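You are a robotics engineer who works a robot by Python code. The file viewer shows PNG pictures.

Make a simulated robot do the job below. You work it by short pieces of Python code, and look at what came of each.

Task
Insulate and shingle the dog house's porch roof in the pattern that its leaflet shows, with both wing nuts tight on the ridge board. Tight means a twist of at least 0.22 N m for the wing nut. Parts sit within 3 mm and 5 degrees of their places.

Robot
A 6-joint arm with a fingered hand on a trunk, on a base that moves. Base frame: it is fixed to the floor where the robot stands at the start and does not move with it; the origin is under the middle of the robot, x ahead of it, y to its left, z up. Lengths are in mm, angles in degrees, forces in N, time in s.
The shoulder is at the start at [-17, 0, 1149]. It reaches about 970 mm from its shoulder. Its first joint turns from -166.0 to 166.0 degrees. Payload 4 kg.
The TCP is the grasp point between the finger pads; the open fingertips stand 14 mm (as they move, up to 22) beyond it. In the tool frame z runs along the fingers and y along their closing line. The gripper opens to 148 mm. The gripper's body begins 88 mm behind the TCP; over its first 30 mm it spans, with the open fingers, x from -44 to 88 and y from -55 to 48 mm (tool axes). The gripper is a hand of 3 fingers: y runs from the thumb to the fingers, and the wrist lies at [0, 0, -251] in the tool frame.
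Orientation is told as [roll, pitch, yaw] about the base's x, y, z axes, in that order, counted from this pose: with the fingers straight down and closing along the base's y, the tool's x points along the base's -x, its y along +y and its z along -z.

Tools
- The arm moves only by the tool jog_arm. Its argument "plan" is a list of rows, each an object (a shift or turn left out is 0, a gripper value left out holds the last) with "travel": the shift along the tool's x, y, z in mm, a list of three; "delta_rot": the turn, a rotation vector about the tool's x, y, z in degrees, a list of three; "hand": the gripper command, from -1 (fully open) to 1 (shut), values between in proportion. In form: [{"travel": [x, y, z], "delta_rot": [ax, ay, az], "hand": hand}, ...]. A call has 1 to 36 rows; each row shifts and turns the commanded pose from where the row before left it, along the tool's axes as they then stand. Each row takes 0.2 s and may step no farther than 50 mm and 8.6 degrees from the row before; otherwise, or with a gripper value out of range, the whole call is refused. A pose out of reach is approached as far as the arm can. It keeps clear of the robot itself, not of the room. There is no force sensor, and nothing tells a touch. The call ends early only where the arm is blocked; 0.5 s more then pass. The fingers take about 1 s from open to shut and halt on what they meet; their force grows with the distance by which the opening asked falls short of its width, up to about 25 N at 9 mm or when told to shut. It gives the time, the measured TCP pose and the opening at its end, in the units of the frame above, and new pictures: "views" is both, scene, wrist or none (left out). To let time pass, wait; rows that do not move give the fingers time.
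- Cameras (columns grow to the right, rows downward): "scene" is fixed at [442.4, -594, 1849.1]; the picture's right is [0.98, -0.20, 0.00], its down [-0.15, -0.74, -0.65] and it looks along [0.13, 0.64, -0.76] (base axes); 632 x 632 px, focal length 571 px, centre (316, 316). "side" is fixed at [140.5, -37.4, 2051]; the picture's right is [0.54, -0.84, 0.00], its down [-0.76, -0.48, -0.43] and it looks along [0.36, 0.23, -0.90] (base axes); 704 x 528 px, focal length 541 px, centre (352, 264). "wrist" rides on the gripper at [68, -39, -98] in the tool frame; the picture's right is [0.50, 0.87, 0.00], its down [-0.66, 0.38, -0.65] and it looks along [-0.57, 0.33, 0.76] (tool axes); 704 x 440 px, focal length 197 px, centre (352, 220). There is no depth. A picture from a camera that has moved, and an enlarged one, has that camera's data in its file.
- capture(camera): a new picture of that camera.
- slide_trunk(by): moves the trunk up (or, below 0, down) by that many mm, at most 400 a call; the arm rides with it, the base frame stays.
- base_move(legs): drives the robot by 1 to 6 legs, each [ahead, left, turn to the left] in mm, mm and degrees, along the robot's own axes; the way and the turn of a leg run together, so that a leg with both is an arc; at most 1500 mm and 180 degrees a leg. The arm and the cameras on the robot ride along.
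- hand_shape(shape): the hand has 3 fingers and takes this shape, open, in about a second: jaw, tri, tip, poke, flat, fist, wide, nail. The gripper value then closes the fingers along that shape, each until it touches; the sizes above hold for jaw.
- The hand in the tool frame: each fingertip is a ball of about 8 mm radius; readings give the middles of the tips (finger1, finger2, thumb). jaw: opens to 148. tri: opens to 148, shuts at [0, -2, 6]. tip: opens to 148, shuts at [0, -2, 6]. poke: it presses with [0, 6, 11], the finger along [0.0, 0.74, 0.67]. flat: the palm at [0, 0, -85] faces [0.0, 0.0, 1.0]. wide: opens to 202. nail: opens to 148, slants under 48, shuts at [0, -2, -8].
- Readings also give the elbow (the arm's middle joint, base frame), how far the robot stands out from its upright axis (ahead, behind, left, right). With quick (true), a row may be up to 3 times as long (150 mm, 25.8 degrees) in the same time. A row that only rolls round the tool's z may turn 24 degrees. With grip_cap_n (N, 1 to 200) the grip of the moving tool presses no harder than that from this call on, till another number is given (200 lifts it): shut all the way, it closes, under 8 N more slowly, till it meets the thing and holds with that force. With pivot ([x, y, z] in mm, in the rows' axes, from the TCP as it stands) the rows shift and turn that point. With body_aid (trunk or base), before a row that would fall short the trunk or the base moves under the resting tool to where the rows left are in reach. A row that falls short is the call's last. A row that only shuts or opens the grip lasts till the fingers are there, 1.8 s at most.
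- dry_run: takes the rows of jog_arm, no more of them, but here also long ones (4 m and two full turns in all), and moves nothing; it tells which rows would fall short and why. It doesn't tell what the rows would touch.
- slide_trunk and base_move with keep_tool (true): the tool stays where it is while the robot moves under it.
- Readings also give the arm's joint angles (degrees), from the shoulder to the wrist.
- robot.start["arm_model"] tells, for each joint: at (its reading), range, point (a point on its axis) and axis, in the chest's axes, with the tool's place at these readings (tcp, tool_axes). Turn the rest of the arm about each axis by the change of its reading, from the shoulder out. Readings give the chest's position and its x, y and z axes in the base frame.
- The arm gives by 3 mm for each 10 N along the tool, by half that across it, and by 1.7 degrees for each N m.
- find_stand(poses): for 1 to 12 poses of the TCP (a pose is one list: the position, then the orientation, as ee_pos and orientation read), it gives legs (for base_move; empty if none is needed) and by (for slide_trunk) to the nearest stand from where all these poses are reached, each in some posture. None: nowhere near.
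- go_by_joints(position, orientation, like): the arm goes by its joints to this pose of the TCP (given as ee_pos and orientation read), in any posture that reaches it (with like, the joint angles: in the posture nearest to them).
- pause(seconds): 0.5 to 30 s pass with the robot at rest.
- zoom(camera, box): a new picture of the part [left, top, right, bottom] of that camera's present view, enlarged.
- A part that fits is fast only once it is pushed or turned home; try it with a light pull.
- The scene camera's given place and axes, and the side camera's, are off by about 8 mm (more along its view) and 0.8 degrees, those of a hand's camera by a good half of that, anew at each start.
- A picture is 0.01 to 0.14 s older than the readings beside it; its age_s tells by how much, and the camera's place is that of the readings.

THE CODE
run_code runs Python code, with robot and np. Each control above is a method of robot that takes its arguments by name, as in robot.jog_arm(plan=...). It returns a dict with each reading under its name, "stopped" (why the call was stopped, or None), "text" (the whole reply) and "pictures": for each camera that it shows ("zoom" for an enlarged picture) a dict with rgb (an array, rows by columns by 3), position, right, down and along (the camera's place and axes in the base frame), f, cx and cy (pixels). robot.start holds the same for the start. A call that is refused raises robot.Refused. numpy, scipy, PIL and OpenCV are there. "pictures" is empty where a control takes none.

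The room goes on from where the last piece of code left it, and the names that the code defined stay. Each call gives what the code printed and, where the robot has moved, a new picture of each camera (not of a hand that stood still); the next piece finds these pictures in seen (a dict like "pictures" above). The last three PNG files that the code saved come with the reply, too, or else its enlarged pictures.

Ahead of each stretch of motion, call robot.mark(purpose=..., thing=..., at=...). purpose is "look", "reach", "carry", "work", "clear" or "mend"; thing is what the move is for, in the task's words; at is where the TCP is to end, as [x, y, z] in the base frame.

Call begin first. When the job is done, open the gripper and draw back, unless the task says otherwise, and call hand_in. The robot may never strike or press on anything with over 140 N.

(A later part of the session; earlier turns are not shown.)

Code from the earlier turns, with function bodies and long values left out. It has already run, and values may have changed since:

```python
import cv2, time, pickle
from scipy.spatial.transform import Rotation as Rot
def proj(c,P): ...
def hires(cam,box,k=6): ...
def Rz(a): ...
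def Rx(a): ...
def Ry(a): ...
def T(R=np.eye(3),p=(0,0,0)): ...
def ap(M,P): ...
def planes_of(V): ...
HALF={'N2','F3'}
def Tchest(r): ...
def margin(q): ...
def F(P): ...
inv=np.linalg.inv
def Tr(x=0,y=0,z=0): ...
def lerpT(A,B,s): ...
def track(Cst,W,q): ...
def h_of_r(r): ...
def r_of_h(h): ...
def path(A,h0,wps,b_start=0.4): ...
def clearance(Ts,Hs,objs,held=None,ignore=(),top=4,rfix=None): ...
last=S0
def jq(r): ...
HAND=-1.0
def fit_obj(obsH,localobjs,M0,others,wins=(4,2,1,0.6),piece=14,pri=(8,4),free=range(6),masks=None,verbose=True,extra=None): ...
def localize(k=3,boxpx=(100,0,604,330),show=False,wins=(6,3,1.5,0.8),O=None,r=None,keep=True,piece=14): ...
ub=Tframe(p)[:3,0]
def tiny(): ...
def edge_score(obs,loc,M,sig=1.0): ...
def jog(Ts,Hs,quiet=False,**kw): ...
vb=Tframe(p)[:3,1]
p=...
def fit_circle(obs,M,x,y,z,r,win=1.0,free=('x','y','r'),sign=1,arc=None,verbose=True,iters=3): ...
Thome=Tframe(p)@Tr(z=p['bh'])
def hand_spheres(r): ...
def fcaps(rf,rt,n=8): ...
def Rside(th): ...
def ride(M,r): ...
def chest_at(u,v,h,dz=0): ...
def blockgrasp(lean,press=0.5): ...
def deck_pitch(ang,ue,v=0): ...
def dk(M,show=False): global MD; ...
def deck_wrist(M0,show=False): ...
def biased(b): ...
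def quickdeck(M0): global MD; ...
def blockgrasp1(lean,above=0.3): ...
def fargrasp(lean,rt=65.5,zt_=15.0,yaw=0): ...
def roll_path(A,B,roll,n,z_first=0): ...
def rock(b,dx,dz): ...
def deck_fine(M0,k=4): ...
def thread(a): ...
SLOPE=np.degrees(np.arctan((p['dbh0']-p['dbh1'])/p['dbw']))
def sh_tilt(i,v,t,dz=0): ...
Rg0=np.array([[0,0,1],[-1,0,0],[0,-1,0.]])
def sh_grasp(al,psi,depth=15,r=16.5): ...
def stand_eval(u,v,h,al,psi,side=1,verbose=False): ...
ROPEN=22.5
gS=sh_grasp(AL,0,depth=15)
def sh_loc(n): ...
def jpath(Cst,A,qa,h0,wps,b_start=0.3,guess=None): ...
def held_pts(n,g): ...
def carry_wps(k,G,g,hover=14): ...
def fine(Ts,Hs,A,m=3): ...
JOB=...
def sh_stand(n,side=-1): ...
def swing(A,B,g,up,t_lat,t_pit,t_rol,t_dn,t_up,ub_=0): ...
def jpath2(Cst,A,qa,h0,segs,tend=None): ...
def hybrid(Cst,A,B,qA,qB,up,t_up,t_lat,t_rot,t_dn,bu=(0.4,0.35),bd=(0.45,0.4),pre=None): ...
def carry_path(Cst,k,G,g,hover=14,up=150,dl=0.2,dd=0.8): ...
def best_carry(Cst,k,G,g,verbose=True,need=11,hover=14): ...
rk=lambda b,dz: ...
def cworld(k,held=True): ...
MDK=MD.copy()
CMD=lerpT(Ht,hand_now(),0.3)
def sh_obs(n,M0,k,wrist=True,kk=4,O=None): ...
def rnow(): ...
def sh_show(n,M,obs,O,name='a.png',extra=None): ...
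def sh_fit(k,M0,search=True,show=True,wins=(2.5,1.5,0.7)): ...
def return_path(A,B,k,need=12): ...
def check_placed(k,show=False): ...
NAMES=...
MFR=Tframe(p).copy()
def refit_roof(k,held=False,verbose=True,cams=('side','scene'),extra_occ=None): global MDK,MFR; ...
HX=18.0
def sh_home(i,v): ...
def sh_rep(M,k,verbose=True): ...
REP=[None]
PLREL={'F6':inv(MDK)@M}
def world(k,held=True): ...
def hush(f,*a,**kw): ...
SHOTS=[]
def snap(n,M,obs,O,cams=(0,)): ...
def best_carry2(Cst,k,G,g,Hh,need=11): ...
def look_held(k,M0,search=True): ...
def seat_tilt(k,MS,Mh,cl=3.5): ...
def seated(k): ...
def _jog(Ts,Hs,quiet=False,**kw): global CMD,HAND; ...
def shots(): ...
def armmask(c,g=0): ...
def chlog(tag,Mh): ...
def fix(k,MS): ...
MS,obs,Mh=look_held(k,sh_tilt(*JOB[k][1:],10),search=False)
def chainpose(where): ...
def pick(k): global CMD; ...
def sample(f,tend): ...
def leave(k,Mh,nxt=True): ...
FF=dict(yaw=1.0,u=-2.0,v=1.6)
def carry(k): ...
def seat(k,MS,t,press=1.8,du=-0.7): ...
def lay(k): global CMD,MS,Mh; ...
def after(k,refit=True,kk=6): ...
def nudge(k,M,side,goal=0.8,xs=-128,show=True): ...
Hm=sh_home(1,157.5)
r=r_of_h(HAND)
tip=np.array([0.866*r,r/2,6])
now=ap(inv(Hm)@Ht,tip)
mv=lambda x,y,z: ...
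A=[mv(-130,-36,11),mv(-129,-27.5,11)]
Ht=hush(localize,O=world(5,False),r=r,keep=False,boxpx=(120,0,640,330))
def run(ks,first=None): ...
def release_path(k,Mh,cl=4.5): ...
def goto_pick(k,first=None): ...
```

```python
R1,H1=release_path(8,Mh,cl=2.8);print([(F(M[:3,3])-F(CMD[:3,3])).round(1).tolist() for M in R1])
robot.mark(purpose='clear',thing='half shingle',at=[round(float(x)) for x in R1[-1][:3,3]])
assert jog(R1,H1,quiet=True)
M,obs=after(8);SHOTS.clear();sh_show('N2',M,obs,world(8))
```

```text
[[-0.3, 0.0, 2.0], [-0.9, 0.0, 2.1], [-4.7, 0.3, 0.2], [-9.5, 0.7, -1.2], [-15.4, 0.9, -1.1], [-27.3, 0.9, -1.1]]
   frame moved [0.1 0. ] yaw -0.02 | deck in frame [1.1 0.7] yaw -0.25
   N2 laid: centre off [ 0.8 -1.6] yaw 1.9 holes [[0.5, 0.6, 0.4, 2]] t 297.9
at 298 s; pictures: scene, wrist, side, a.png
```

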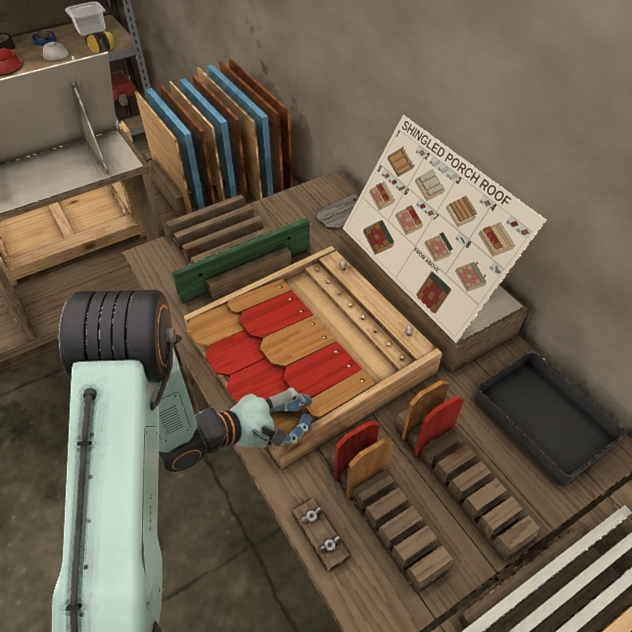

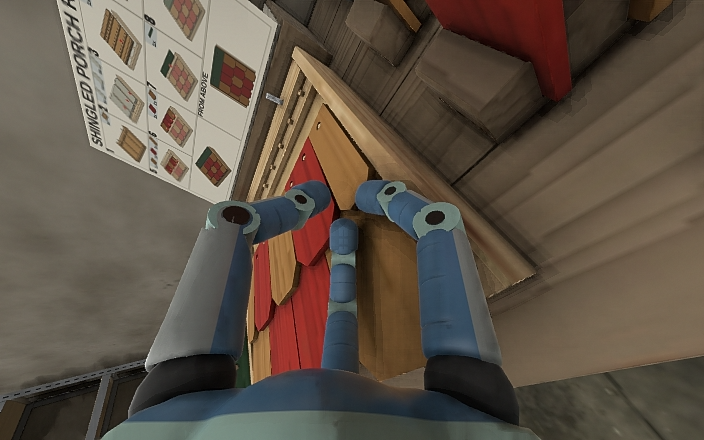

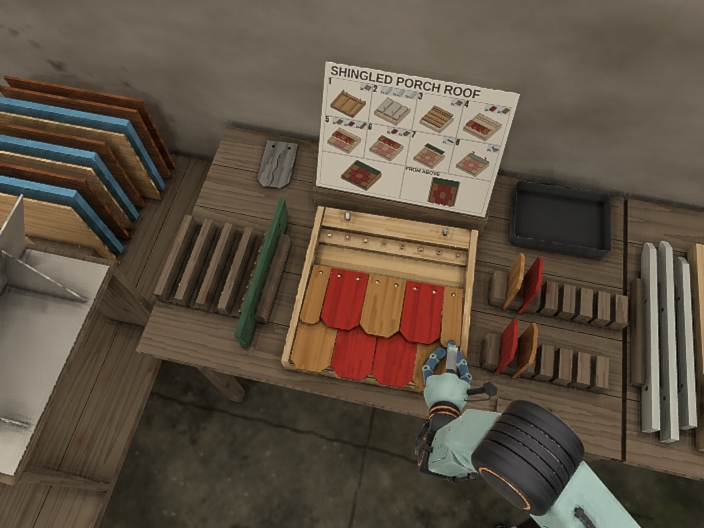

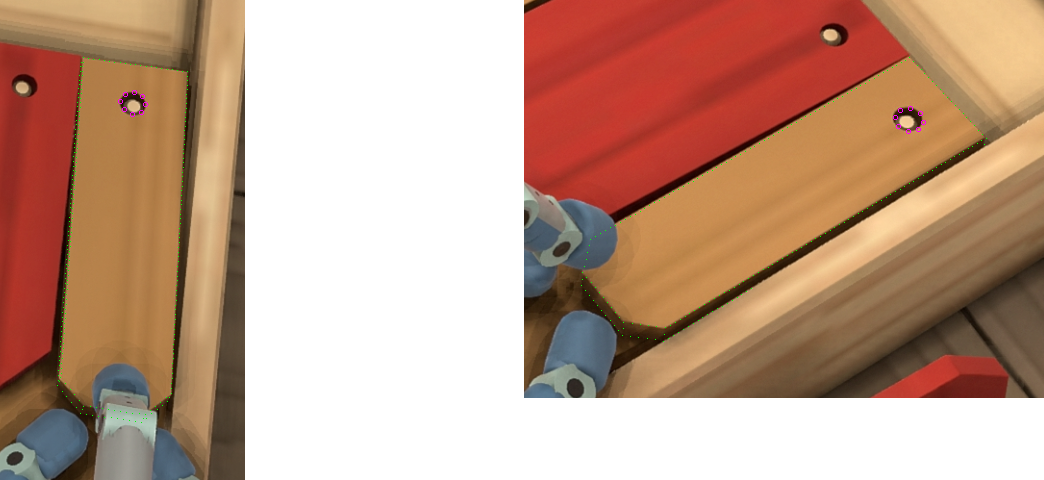

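```python
try:
    k=9;goto_pick(k);okk=lay(k);print(okk)
    if okk:
        robot.mark(purpose='work',thing=NAMES[JOB[k][0]],at=[round(float(x)) for x in CMD[:3,3]-6*ub])
        A=CMD.copy();assert jog([Tr(*(-d*ub+[0,0,-0.5]))@A for d in (2.5,5,6.5,6.5,4.5,3)],[1]*6,quiet=True)
        refit_roof(k,True,cams=('side',),extra_occ={'S':ap(MS,sh_loc(JOB[k][0]))})
        MS,obs,Mh=look_held(k,MS,search=False);print(seated(k))
finally: shots()
```

```text
return 11 (200, 0.1) [('onN3', 26.2, 0), ('onN2', 26.2, 0)] margin 24 j5 42 26.0
   [pre] true-chain [-0.6  0.4 -0.3] read-chain [ 0.7  0.5 -0.7] rot [-0.04 -0.03  0.13]
N1 grip 4.4 [[7.8, 5.6, 7.0], [-5.1, 5.2, 7.8], [-0.5, -17.0, 7.0]]
   carry 14 130 0.4 N0 16.4
   N1 holes off [[2.1, -2.8, 26.0], [1.0, -2.7, 26.9]] roll -1.2 tilt 16.0 yaw -1.7
   [hover] true-chain [0.4 0.8 0.7] read-chain [0.9 1.3 0.5] rot [0.08 0.08 0.14]
   seat tilt 13.5
   N1 holes off [[2.5, -2.2, 6.8], [1.5, -2.2, 6.1]] roll 0.9 tilt 11.0 yaw -1.0
   [seat] true-chain [-0.5 -0.2  0.9] read-chain [ 1.  -0.2  1.6] rot [ 0.09  0.39 -0.05]
   N1 holes off [[-1.4, -0.7, 4.3], [-1.5, -0.7, 4.1]] roll 0.4 tilt 12.2 yaw -0.0
True
   frame moved [0.1 0.1] yaw -0.04 | deck in frame [-0.8 -0.5] yaw 0.15
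   N1 holes off [[2.1, -1.7, 6.7], [1.4, -1.7, 6.3]] roll 0.5 tilt 10.0 yaw -0.9
False
at 310 s; pictures: scene, wrist, side, a.png
```

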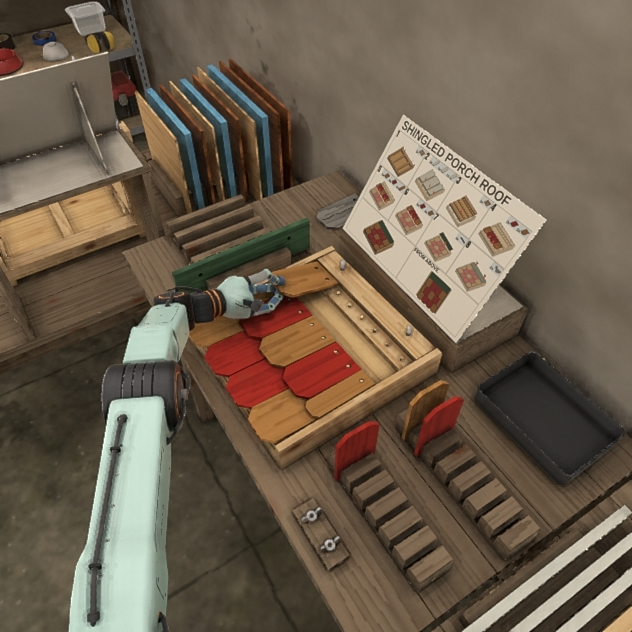

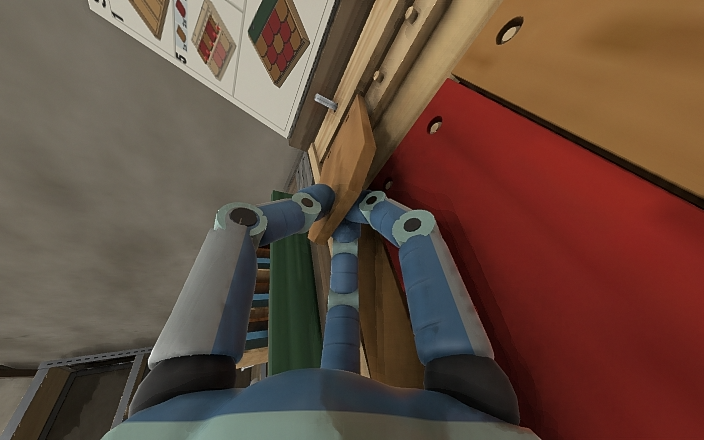

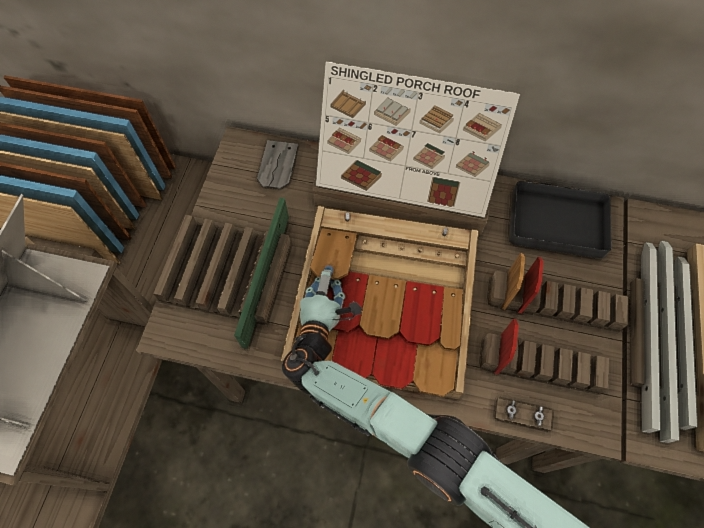

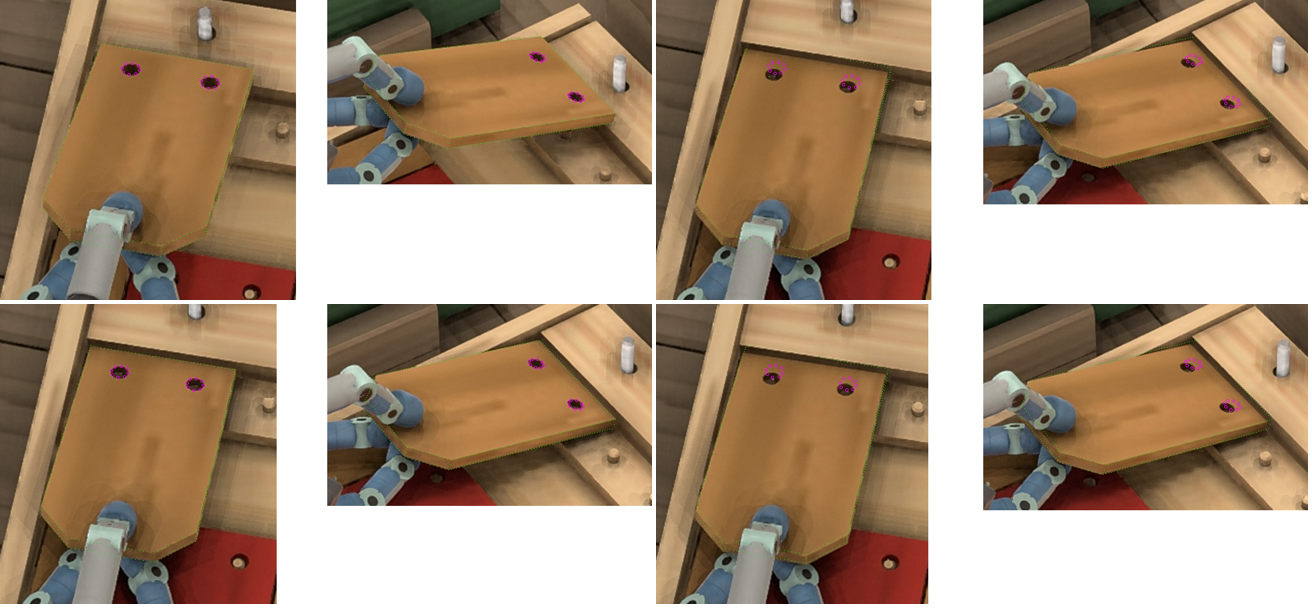

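```python
import inspect
k=9;n=JOB[k][0]
M0=sh_tilt(*JOB[k][1:],11)
obs,masks,Mh=sh_obs(n,M0,k,kk=6)
for y in (22.5,-22.5):
    for ob in (obs[:1],obs[1:2]):
        q=fit_circle(ob,M0,-HX,y,p['st'],5,win=1.0,free='xy')
    print('masked',[bool(m(proj(o[1],ap(M0,np.array([[-HX,y,8.]]))))) for o,m in zip(obs[:2],masks[:2])])
    q=fit_circle(obs[:2],M0,-HX,y,p['st'],5,win=1.0,free='xyz')
sh_show(n,M0,obs,world(k))
print(p['st'],SLOPE,{a:p[a] for a in p if a.startswith('d')})
```

```text
circle {'x': -19.28, 'y': 21.95, 'z': 7.88, 'r': 5.0} med 0.020
   circle {'x': -19.17, 'y': 22.43, 'z': 7.88, 'r': 5.0} med 0.020
masked [False, False]
   circle {'x': -19.76, 'y': 21.86, 'z': 8.42, 'r': 5.0} med 0.022
   circle {'x': -19.06, 'y': -22.98, 'z': 7.88, 'r': 5.0} med 0.018
   circle {'x': -18.99, 'y': -22.26, 'z': 7.88, 'r': 5.0} med 0.054
masked [False, False]
   circle {'x': -19.85, 'y': -23.09, 'z': 8.71, 'r': 5.0} med 0.019
7.877580368443113 4.620609971509442 {'dW': np.float64(180.812958917052), 'dt': np.float64(9.301530619260516), 'dr': np.float64(347.6162972139392), 'dL': np.float64(399.6491590258719), 'drh': np.float64(28.232757172350738), 'de0': np.float64(2.495698224519961), 'de1': np.float64(34.801701501144684), 'deh0': np.float64(27.62244725357124), 'deh1': np.float64(24.43435926896816), 'di': np.float64(0.0), 'db0': np.float64(96.30525541824294), 'dbp': np.float64(104.9349767897091), 'dbw': np.float64(38.04055702021828), 'dbh0': np.float64(19.889936572671427), 'dbh1': np.float64(16.815493407069226), 'dipr': np.float64(78.72148694508763), 'dipz': np.float64(-13.490501388117913), 'dipw': np.float64(8.413176756223587)}
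at 310 s; pictures: a.png
```

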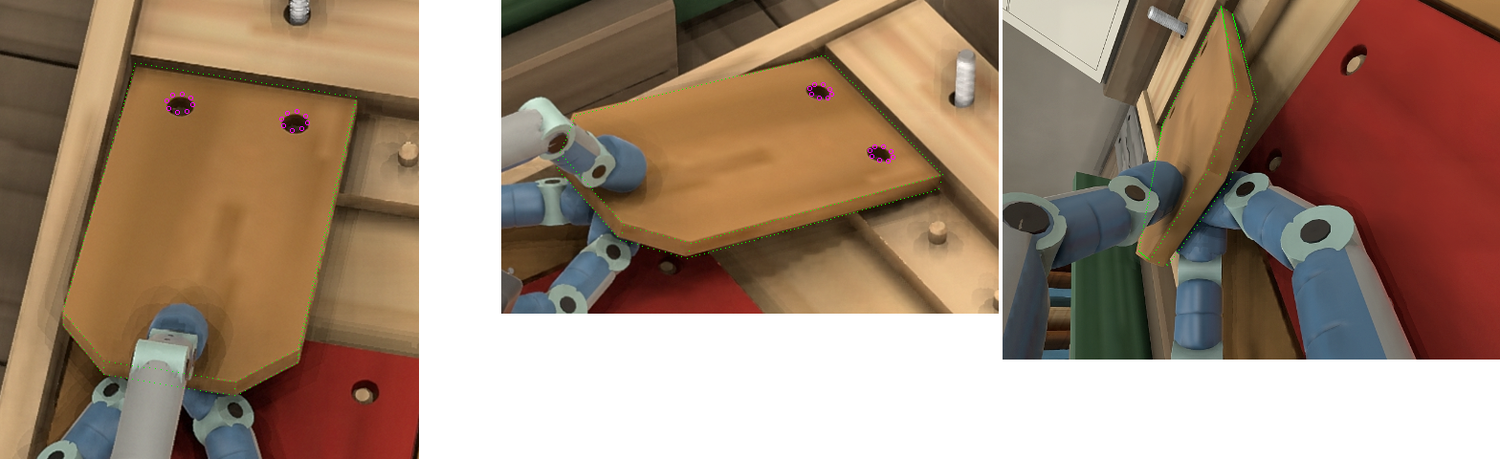

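```python
def holeshots(M,n,obs,s=9,half=7):
    ims=[]
    for H,c in obs[:2]:
        for y in ((0,) if n in HALF else (22.5,-22.5)):
            u=proj(c,ap(M,np.array([[-HX,y,p['st']]])))[0];kk=H['k'];x0=int((u[0]-half-H['x0'])*kk);y0=int((u[1]-half-H['y0'])*kk)
            im=H['img'][max(y0,0):y0+2*half*kk,max(x0,0):x0+2*half*kk]
            im=(255*(im/255.)**0.6).astype(np.uint8)
            ims.append(cv2.resize(im,(240,240),interpolation=cv2.INTER_CUBIC))
    return np.hstack(ims)
from PIL import Image
Image.fromarray(holeshots(M0,n,obs)).save('a.png')
```

```text
at 310 s; pictures: a.png
```

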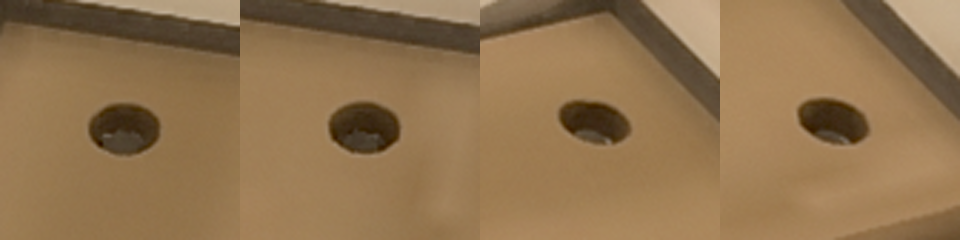

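```python
def hole_pts(obs,masks,M,win=1.3):
    out=[]
    for y in (22.5,-22.5):
        ob=[o for o,m in zip(obs[:2],masks[:2]) if not m(proj(o[1],ap(M,np.array([[-HX,y,8.]]))))]
        if not ob: continue
        q=fit_circle(ob,M,-HX,y,p['st'],5,win=win,free='xyz' if len(ob)==2 else 'xy',verbose=False,iters=4)
        out.append((y,ap(M,np.array([q['x'],q['y'],q['z']])),len(ob)))
    return out
def sh_fit3(k,M0,search):
    n=JOB[k][0];O=world(k);loc={'S':sh_loc(n)};obs,masks,Mh=sh_obs(n,M0,k,kk=5)
    if search:
        pv=np.array([-137,0,4.]);c=[M0@Tr(*pv)@T(Rz(b)@Ry(a)@Rx(r_))@Tr(*(-pv)) for a in np.arange(-5,7.1,1.0) for b in np.arange(-4,4.1,1.0) for r_ in (-4,0,4)]
        M0=c[int(np.argmax([edge_score(obs[:2],loc,M) for M in c]))]
        M0=fit_obj(obs,loc,M0,O,wins=(2.5,1.5,0.7),piece=9,masks=masks,pri=(6,5),verbose=False)
    hp=hole_pts(obs,masks,M0)
    ex=lambda M:np.concatenate([(ap(M,np.array([-HX,y,p['st']]))-P)*(1.5 if m==2 else 0.3) for y,P,m in hp]+[np.zeros(0)])
    M1=Tr(*np.mean([P-ap(M0,np.array([-HX,y,p['st']])) for y,P,m in hp],0))@M0 if hp else M0
    M=fit_obj(obs,loc,M1,O,wins=(1.5,0.8,0.5),piece=9,masks=masks,pri=(6,5),extra=ex,verbose=False)
    INFO3[:]=[[(ap(inv(M0),P)-[-HX,y,p['st']]).round(1).tolist()+[m] for y,P,m in hp],[(ap(inv(M),P)-[-HX,y,p['st']]).round(1).tolist() for y,P,m in hp]]
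    return M,obs,Mh
INFO3=[]
def look_held(k,M0,search=True):
    M,obs,Mh=hush(sh_fit3,k,M0,search);tiny();print('   holes vs start',INFO3[0],'resid',INFO3[1]);sh_rep(M,k);snap(JOB[k][0],M,obs,world(k),(0,1));return M,obs,Mh
def after(k,refit=True,kk=6):
    n=JOB[k][0]
    if refit:refit_roof(k+1,cams=('side',))
    M0=sh_home(*JOB[k][1:]);O=world(k);obs,masks,_=sh_obs(n,M0,k,wrist=False,kk=kk)
    hp=hole_pts(obs,masks,M0,win=1.2)
    ex=lambda M:np.concatenate([(ap(M,np.array([-HX,y,p['st']]))-P)[:2]*1.5 for y,P,m in hp]+[np.zeros(0)])
    M=fit_obj(obs[:1],{'S':sh_loc(n)},M0,O,wins=(1.0,0.6,0.4),piece=7,masks=masks[:1],pri=(3,3),free=(0,1,5),verbose=False,extra=ex);D=sh_rep(M,k,False);PLREL[n]=inv(MDK)@M
    print('   %s laid: centre off'%n,(ap(D,np.array([-75,0,4.]))-[-75,0,4])[:2].round(1),'yaw %.1f'%REP[0][1][2],'holes',[(ap(inv(M0),P)-[-HX,y,p['st']]).round(1).tolist()+[m] for y,P,m in hp],'t',last['time_s']);snap(n,M,obs,O,(0,1));return M,obs
SHOTS.clear()
MS,obs,Mh=look_held(9,sh_tilt(*JOB[9][1:],11),search=False);print(seated(9));shots()
```

```text
holes vs start [[-1.7, -0.7, 0.5, 2], [-1.9, -0.6, 0.8, 2]] resid [[0.1, -0.2, 0.0], [-0.1, -0.1, 0.3]]
   N1 holes off [[-1.4, -0.5, 4.2], [-1.4, -0.5, 4.3]] roll -0.1 tilt 11.6 yaw -0.1
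True
at 310 s; pictures: a.png
```

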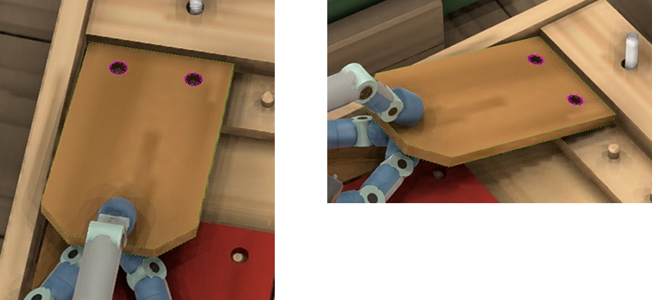

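```python
try:
    leave(9,Mh);after(9)
    ok=abs(REP[0][1][2])<1.5 and np.abs(REP[0][0][:,:2]).max()<2
except Exception as e:
    ok=False;print('ERR',repr(e))
if ok: run([10])
else: shots()
```

```text
frame moved [0.  0.1] yaw -0.03 | deck in frame [-0.8 -0.5] yaw 0.14
   N1 laid: centre off [ 0.3 -2.5] yaw 1.4 holes [[-0.4, -1.0, 0.4, 2], [0.6, -0.9, 0.4, 2]] t 311.2
   return 10 (200, 0.1) [('F1', 27.0, 12), ('F0', 29.1, 12)] margin 45 j5 55 19.0
   [pre] true-chain [-1.2 -0.7  1.2] read-chain [ 0.4 -0.8 -1.5] rot [ 0.03 -0.11  0.04]
F1 grip 4.8 [[7.9, 4.6, 7.2], [-6.5, 6.0, 7.1], [0.7, -15.5, 6.7]]
   carry 13 155 0.2 F0 18.7
   holes vs start [[-0.1, -0.2, 0.6, 2], [-0.4, -0.2, 0.8, 2]] resid [[0.0, -0.1, 0.5], [-0.2, -0.1, 0.7]]
   F1 holes off [[0.4, -1.5, 19.4], [-0.8, -1.5, 19.4]] roll -0.0 tilt 16.5 yaw -1.6
   [hover] true-chain [ 1.   0.4 -0.3] read-chain [ 2.  -0.5 -1.2] rot [-0.    0.11 -0.06]
   seat tilt 13.5
   holes vs start [[-0.8, -0.7, 0.4, 2], [-0.7, -0.6, 0.3, 2]] resid [[0.1, 0.1, 0.1], [0.2, 0.3, 0.2]]
   F1 holes off [[-0.4, -0.8, 4.4], [-0.4, -0.8, 4.2]] roll 0.2 tilt 13.0 yaw -0.0
   [seat] true-chain [ 1.5 -0.7  0.6] read-chain [ 2.3 -0.   0. ] rot [0.06 0.27 0.08]
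   frame moved [0.1 0.1] yaw -0.02 | deck in frame [-0.9 -0.7] yaw 0.17
   F1 laid: centre off [ 0.7 -1.7] yaw 0.6 holes [[0.2, -0.7, 0.6, 2], [0.8, -0.5, 0.3, 2]] t 321.5
at 321 s; pictures: scene, wrist, side, a.png
```

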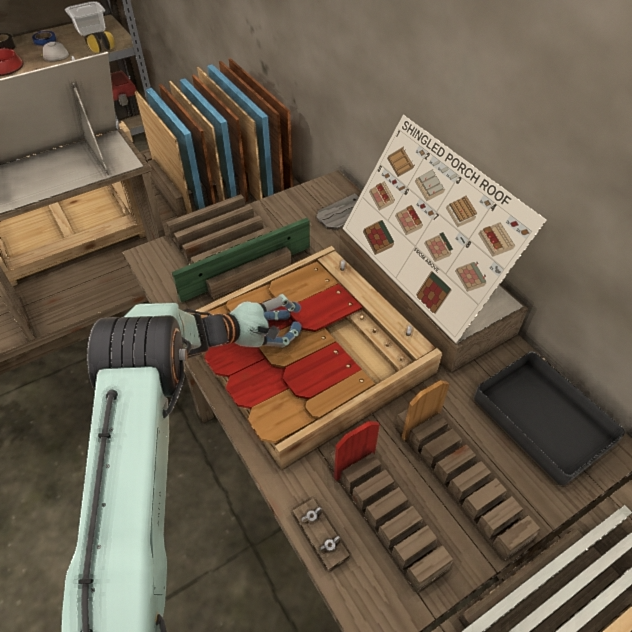

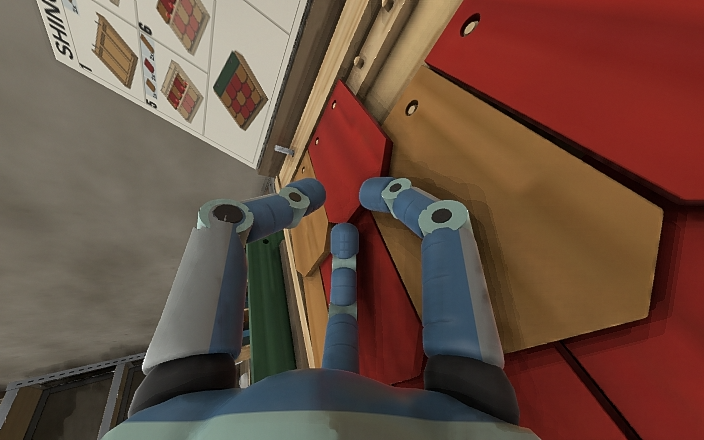

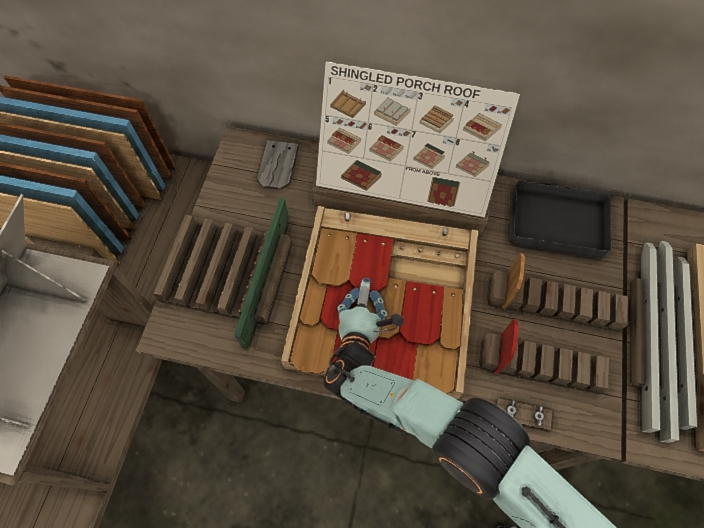

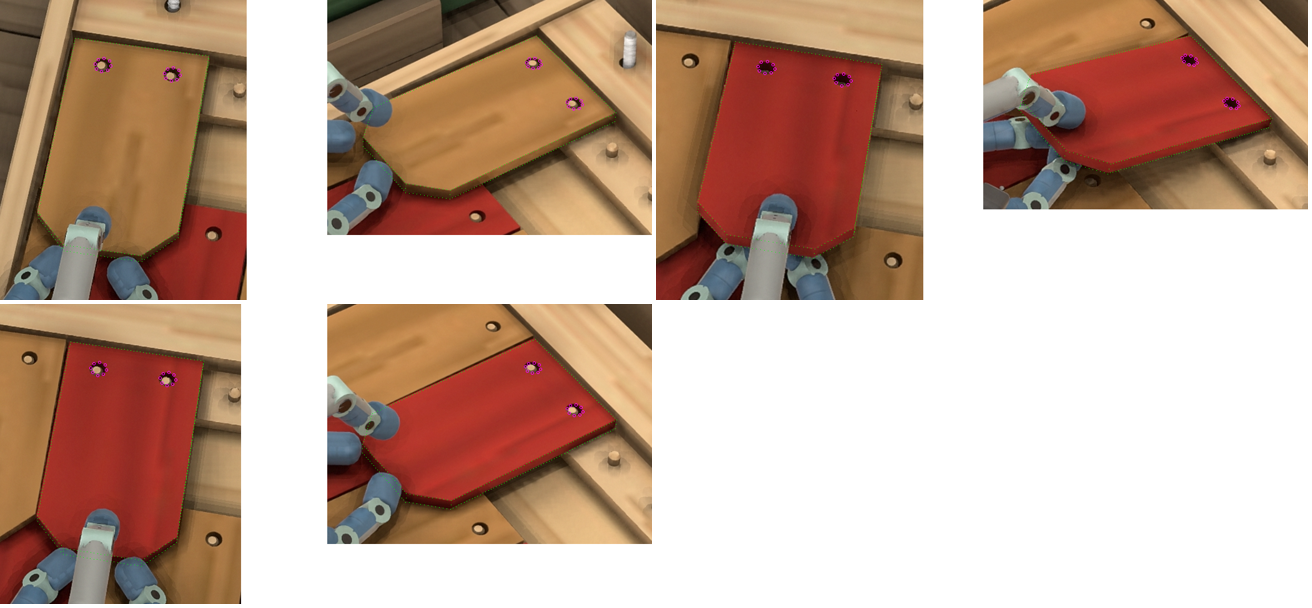

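```python
SHOTS.clear()
M9,o9=after(9,refit=False);M10,o10=after(10,refit=False)
H=hires('side',(300,220,410,300),k=6);Image.fromarray((255*(H['img']/255.)**0.8).astype(np.uint8)).resize((1320,960),Image.BICUBIC).save('b.png')
```

```text
   N1 laid: centre off [ 0.4 -2. ] yaw 1.1 holes [[-0.2, -0.9, 0.4, 2], [0.7, -0.9, 0.5, 2]] t 321.5
   F1 laid: centre off [ 0.7 -1.7] yaw 0.6 holes [[0.2, -0.7, 0.6, 2], [0.8, -0.5, 0.3, 2]] t 321.5
at 321 s; pictures: b.png
```

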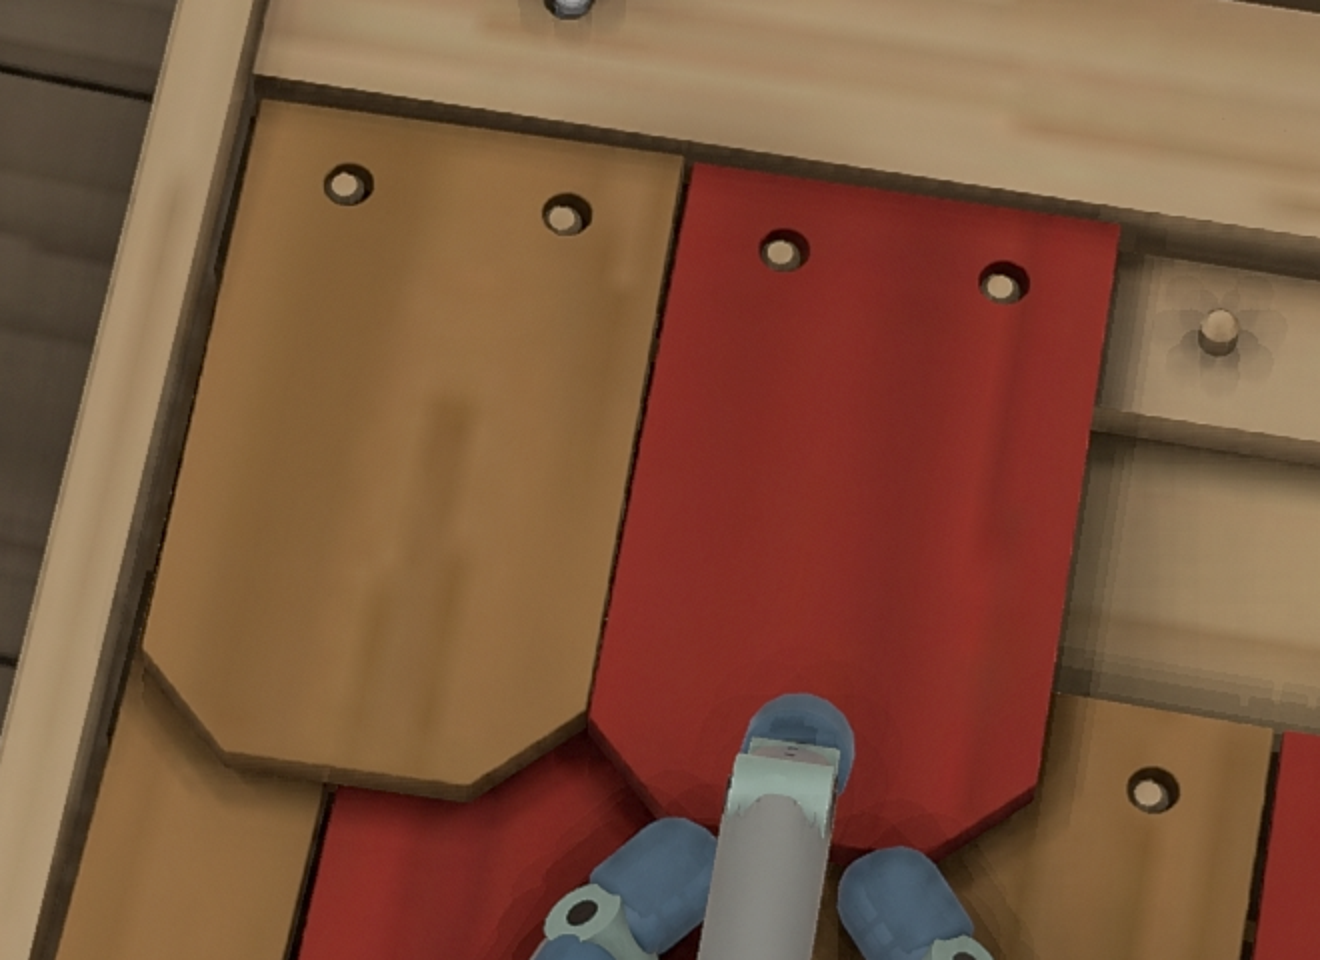

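```python
print(sh_loc('F1').round(1)[:12],p['sw'])
Ts,Hs=nudge(10,M10,-1,goal=1.8,xs=-122);print(len(Ts));Q=track(Tchest(last),Ts,jq(last));print(min(margin(q) for q in Q),Q[:,4].round(0))
O=cworld(11,False);W,Hh=fine(Ts,Hs,CMD,3);print(clearance(W,Hh,O,rfix=r_of_h(HAND),top=5));tiny()
```

```text
[[   0.   -43.6    0. ]
 [   0.    43.6    0. ]
 [-129.8   43.6    0. ]
 [-149.8   24.2    0. ]
 [-149.8  -24.2    0. ]
 [-129.8  -43.6    0. ]
 [   0.   -43.6    7.9]
 [   0.    43.6    7.9]
 [-129.8   43.6    7.9]
 [-149.8   24.2    7.9]
 [-149.8  -24.2    7.9]
 [-129.8  -43.6    7.9]] 43.5515524651189
[(('hand', 'onN4'), (-0.4, 1, 2)), (('hand', 'onN3'), (-0.1, 1, 3)), (('hand', 'onF1'), (5.5, 1, 0))] [(('hand', 'onF1'), (-3.7, 0, 0)), (('hand', 'onN4'), (-0.4, 0, 2)), (('hand', 'onN3'), (0.2, 0, 4))]
11
43.05276065434347 [52. 47. 41. 36. 33. 32. 31. 31. 31. 31. 31.]
[(('hand', 'onF1'), (-2.1, 26, 0)), (('hand', 'onN4'), (-0.5, 23, 2)), (('hand', 'onN3'), (0.1, 23, 4)), (('hand', 'onF2'), (4.5, 0, 10)), (('hand', 'deckB1'), (7.4, 23, 2))]
at 321 s; pictures: a.png
```

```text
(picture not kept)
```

```python
def nudge2(k,M,side,goal,xs,roll,pitch,z=11.5,rr=None):
    n,i,v=JOB[k];Hm=sh_home(i,v);w=p['sw'];r=rr or r_of_h(HAND);y0=ap(inv(Hm)@M,np.array([xs,side*w,0]))[1]
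    tip=np.array([-side*0.866*r,r/2,6]);R=Hm[:3,:3]@Rx(-side*roll)@Ry(pitch)@Rg0
    at=lambda x,y,z:T(R,ap(Hm,np.array([x,y,z]))-R@tip)
    return [at(xs-24,y0+side*15,z+8),at(xs,y0+side*14,z),at(xs,side*(w+8.8)-side*goal,z),at(xs-8,side*(w+14),z+13)],r
O=cworld(11,False)
for roll in (15,23,30):
  for pitch in (34,40,46,52):
    A,r=nudge2(10,M10,-1,1.8,-122,roll,pitch)
    c=clearance(A[1:3],[HAND]*2,O,rfix=r,top=4);Q=track(Tchest(last),[lerpT(CMD,A[0],s) for s in np.linspace(0,1,6)]+A,jq(last))
    print(roll,pitch,[(a[1],b) for a,b in c],'j5',Q[:,4].min().round(0))
print(np.vstack(fcaps(r,r,4)).round(1))
```

```text
15 34 [('onF1', (-3.7, 1, 0)), ('onN4', (1.5, 1, 2)), ('onN3', (3.0, 0, 3)), ('deckB1', (9.4, 1, 2))] j5 32.0
15 40 [('onF1', (-3.7, 1, 0)), ('onN4', (3.3, 1, 2)), ('onN3', (6.3, 0, 3)), ('deckB1', (11.2, 0, 2))] j5 25.0
15 46 [('onF1', (-3.7, 1, 0)), ('onN4', (3.6, 1, 0)), ('onN3', (7.8, 0, 2)), ('deckB1', (11.5, 1, 0))] j5 20.0
15 52 [('onF1', (-3.7, 1, 0)), ('onN4', (3.6, 1, 0)), ('onN3', (7.4, 0, 2)), ('deckB1', (11.5, 1, 0))] j5 17.0
23 34 [('onF1', (-3.7, 1, 0)), ('onN4', (-0.4, 0, 2)), ('onN3', (-0.1, 0, 3)), ('deckB1', (7.5, 0, 2))] j5 30.0
23 40 [('onF1', (-3.7, 1, 0)), ('onN4', (1.4, 1, 2)), ('onN3', (3.1, 0, 3)), ('deckB1', (9.3, 1, 2))] j5 23.0
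23 46 [('onF1', (-3.7, 1, 0)), ('onN4', (3.0, 0, 2)), ('onN3', (6.1, 0, 3)), ('deckB1', (11.0, 1, 2))] j5 15.0
23 52 [('onF1', (-3.7, 1, 0)), ('onN4', (3.6, 1, 0)), ('onN3', (6.8, 0, 2)), ('deckB1', (11.5, 1, 0))] j5 9.0
30 34 [('onN4', (-3.7, 0, 4)), ('onN3', (-3.7, 0, 4)), ('onF1', (-3.7, 1, 0)), ('deckB1', (5.1, 1, 3))] j5 31.0
30 40 [('onF1', (-3.7, 1, 0)), ('onN4', (-0.3, 1, 2)), ('onN3', (0.2, 0, 3)), ('deckB1', (7.6, 1, 2))] j5 23.0
30 46 [('onF1', (-3.7, 1, 0)), ('onN4', (1.3, 1, 2)), ('onN3', (3.0, 0, 3)), ('deckB1', (9.2, 1, 2))] j5 15.0
30 52 [('onF1', (-3.7, 1, 0)), ('onN4', (2.8, 1, 2)), ('onN3', (5.7, 0, 3)), ('deckB1', (10.7, 1, 2))] j5 6.0
[[ 18.6  10.7   6.    8.3]
 [ 21.8  12.6   1.8   8.6]
 [ 25.   14.5  -2.5   8.9]
 [ 28.3  16.3  -6.7   9.2]
 [ 31.5  18.2 -11.    9.5]
 [ 35.5  20.5 -18.5   9.9]
 [ 39.5  22.8 -26.   10.2]
 [ 43.5  25.1 -33.5  10.6]
 [ 47.6  27.5 -41.   11. ]
 [ 45.2  26.1 -52.7  11.2]
 [ 42.8  24.7 -64.5  11.5]
 [ 40.5  23.4 -76.2  11.8]
 [-18.6  10.7   6.    8.3]
 [-21.8  12.6   1.8   8.6]
 [-25.   14.5  -2.5   8.9]
 [-28.3  16.3  -6.7   9.2]
 [-31.5  18.2 -11.    9.5]
 [-35.5  20.5 -18.5   9.9]
 [-39.5  22.8 -26.   10.2]
 [-43.5  25.1 -33.5  10.6]
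 [-47.6  27.5 -41.   11. ]
 [-45.2  26.1 -52.7  11.2]
 [-42.8  24.7 -64.5  11.5]
 [-40.5  23.4 -76.2  11.8]
 [ -0.  -21.5   6.    8.3]
 [ -0.  -25.2   1.8   8.6]
 [ -0.  -28.9  -2.5   8.9]
 [ -0.  -32.6  -6.7   9.2]
 [ -0.  -36.3 -11.    9.5]
 [ -0.  -41.  -18.5   9.9]
 [ -0.  -45.6 -26.   10.2]
 [ -0.  -50.3 -33.5  10.6]
 [ -0.  -54.9 -41.   11. ]
 [ -0.  -52.2 -52.7  11.2]
 [ -0.  -49.5 -64.5  11.5]
 [ -0.  -46.7 -76.2  11.8]]
at 321 s; pictures: none, as the robot has not moved
```

```python
A,r=nudge2(10,M10,-1,2.0,-122,15,42)
Ht=hush(localize,O=world(11,False),r=r,keep=False,boxpx=(120,0,640,330));off=Tr(*(CMD[:3,3]-lerpT(Ht,chainpose('place'),0.4)[:3,3]));print((F(Ht[:3,3])-F(chainpose('place')[:3,3])).round(1))
Ts,Hs=path(CMD,HAND,[dict(T=off@A[0],v=80,w=36,b=0.25),dict(T=off@A[1],v=60,b=0.2),dict(T=off@A[2],v=25,b=0.25),dict(T=off@A[2],t=0.25,b=0.1),dict(T=off@A[3],v=60,b=0.2)],b_start=0.25)
W,Hh=fine([inv(off)@M for M in Ts],Hs,inv(off)@CMD,3);print(len(Ts),clearance(W,Hh,O,rfix=r,top=4))
robot.mark(purpose='mend',thing=NAMES['F1'],at=[round(float(x)) for x in A[2][:3,3]])
assert jog(Ts,Hs,quiet=True)
SHOTS.clear();M9,o9=after(9);M10,o10=after(10,refit=False);shots()
```

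```text
[-0.8 -0.   0.5]
12 [(('hand', 'onF1'), (-3.7, 26, 0)), (('hand', 'onN4'), (3.6, 26, 0)), (('hand', 'onF2'), (4.5, 0, 8)), (('hand', 'onN3'), (7.4, 23, 3))]
   frame moved [0. 0.] yaw -0.02 | deck in frame [-0.8 -0.6] yaw 0.16
   N1 laid: centre off [ 0.4 -1.9] yaw 1.1 holes [[-0.2, -0.9, 0.4, 2], [0.7, -0.9, 0.5, 2]] t 324.3
   F1 laid: centre off [ 0.9 -0.6] yaw -0.2 holes [[0.5, -0.7, 0.6, 2], [0.8, -0.5, 0.3, 2]] t 324.3
at 324 s; pictures: scene, wrist, side, a.png
```

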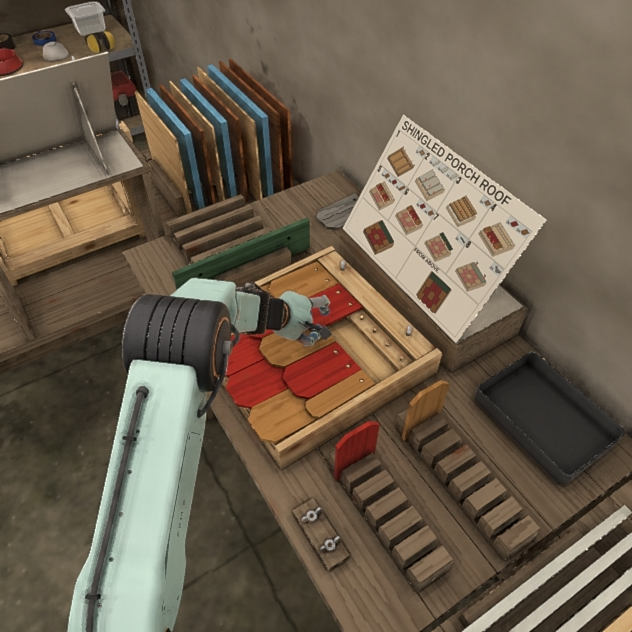

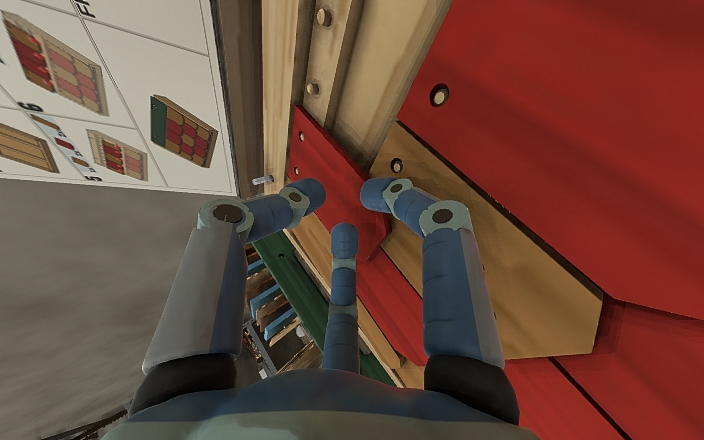

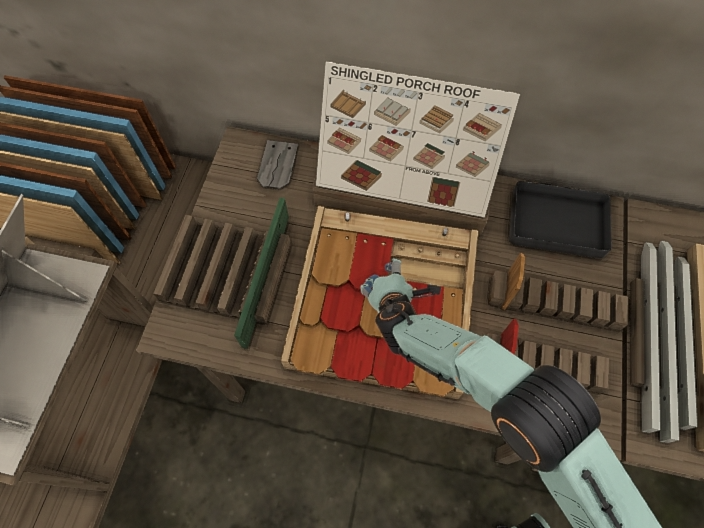

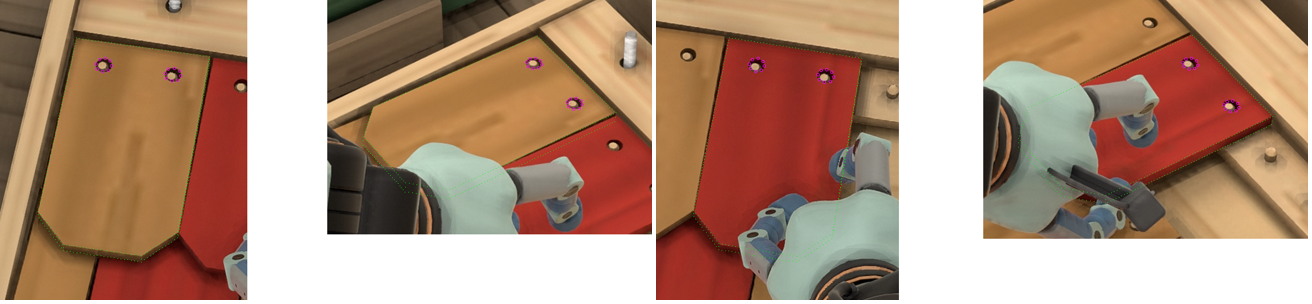

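```python
def rep_all():
    Dn=MFR@Thome if False else None
    for k,(n,i,v) in enumerate(JOB):
        if n not in PLREL: continue
        M=MDK@PLREL[n];Hm=sh_home(i,v);Hf=DHOME()@inv(MDK)@Hm;c=np.array([-75,0,4.])
        print(k,n,'rel deck',(ap(inv(Hm)@M,c)-c)[:2].round(1),'rel frame',(ap(inv(Hf)@M,c)-c)[:2].round(1),'yaw %.1f'%Rot.from_matrix((inv(Hf)@M)[:3,:3]).as_euler('xyz',degrees=True)[2])
print(Thome.round(2),MFR.round(2),MDK.round(2))
```

```text
[[  0.92  -0.38   0.   398.38]
 [  0.38   0.92   0.    78.12]
 [  0.     0.     1.   857.89]
 [  0.     0.     0.     1.  ]] [[  0.92  -0.38   0.   398.4 ]
 [  0.38   0.92   0.    78.16]
 [  0.     0.     1.   828.39]
 [  0.     0.     0.     1.  ]] [[  0.92  -0.38   0.   397.9 ]
 [  0.38   0.92   0.    77.27]
 [ -0.    -0.     1.   857.88]
 [  0.     0.     0.     1.  ]]
at 324 s; pictures: none, as the robot has not moved
```

```python
DHOME=lambda:MFR@Tr(0,0,29.5)
rep_all()
```

```text
0 F6 rel deck [0.8 0.2] rel frame [-0.3 -0.3] yaw 0.2
1 F5 rel deck [ 0.3 -0.3] rel frame [-0.6 -0.7] yaw 0.2
2 N5 rel deck [0.6 0.7] rel frame [-0.1  0.3] yaw -0.3
3 F4 rel deck [0.6 0.3] rel frame [ 0.1 -0.1] yaw -0.6
4 F3 rel deck [ 1.1 -0.4] rel frame [-0.1 -0.5] yaw -0.2
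5 F2 rel deck [ 0.6 -1.2] rel frame [-0.4 -1.4] yaw 0.2
6 N4 rel deck [ 0.7 -1. ] rel frame [-0.1 -1.2] yaw -0.3
7 N3 rel deck [ 0.5 -1.1] rel frame [-0.  -1.3] yaw 0.5
8 N2 rel deck [ 0.8 -1.6] rel frame [ 0.4 -1.7] yaw 2.1
9 N1 rel deck [ 0.4 -1.9] rel frame [-0.8 -1.8] yaw 1.2
10 F1 rel deck [ 0.9 -0.6] rel frame [-0.1 -0.5] yaw -0.0
at 324 s; pictures: none, as the robot has not moved
```

```python
SHOTS.clear();run([11])
```

```text
return 10 (200, 0.1) [('N0', 27.1, 12), ('onF1', 44.3, 0)] margin 42 j5 24 19.0
   [pre] true-chain [-0.9  1.1  1.1] read-chain [ 0.6  0.7 -0.8] rot [ 0.33 -0.09 -0.17]
N0 grip 10.9 [[7.5, 6.7, 4.2], [-5.6, 6.3, 3.6], [-0.3, -13.2, 5.5]]
   carry 13 80 0 F0 26.3
   holes vs start [[-0.5, -0.7, 0.8, 2], [-0.6, -0.6, 1.0, 2]] resid [[-0.1, -0.3, 0.5], [-0.2, -0.2, 0.7]]
   N0 holes off [[-0.6, -0.9, 18.3], [-1.2, -0.9, 18.0]] roll 0.4 tilt 17.1 yaw -0.6
   [hover] true-chain [ 0.2 -0.1  2.8] read-chain [ 1.5 -0.3  1.4] rot [ 0.02 -0.01  0.11]
   seat tilt 13.0
   holes vs start [[-1.0, -1.0, 0.0, 2], [-1.0, -0.8, 0.0, 2]] resid [[-0.1, -0.6, 0.4], [-0.2, -0.4, 0.7]]
   N0 holes off [[-0.4, -0.4, 3.5], [-0.5, -0.4, 3.3]] roll 0.3 tilt 11.1 yaw -0.1
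   [seat] true-chain [-0.1 -0.5  0.7] read-chain [ 2.1 -0.6  0.1] rot [ 0.28  0.08 -0.11]
   frame moved [0.1 0. ] yaw -0.02 | deck in frame [-0.9 -0.7] yaw 0.16
   N0 laid: centre off [ 0.9 -0.4] yaw -0.0 holes [[0.7, -0.8, 0.4, 2], [0.8, -0.7, 0.3, 2]] t 334.8
at 335 s; pictures: scene, wrist, side, a.png
```

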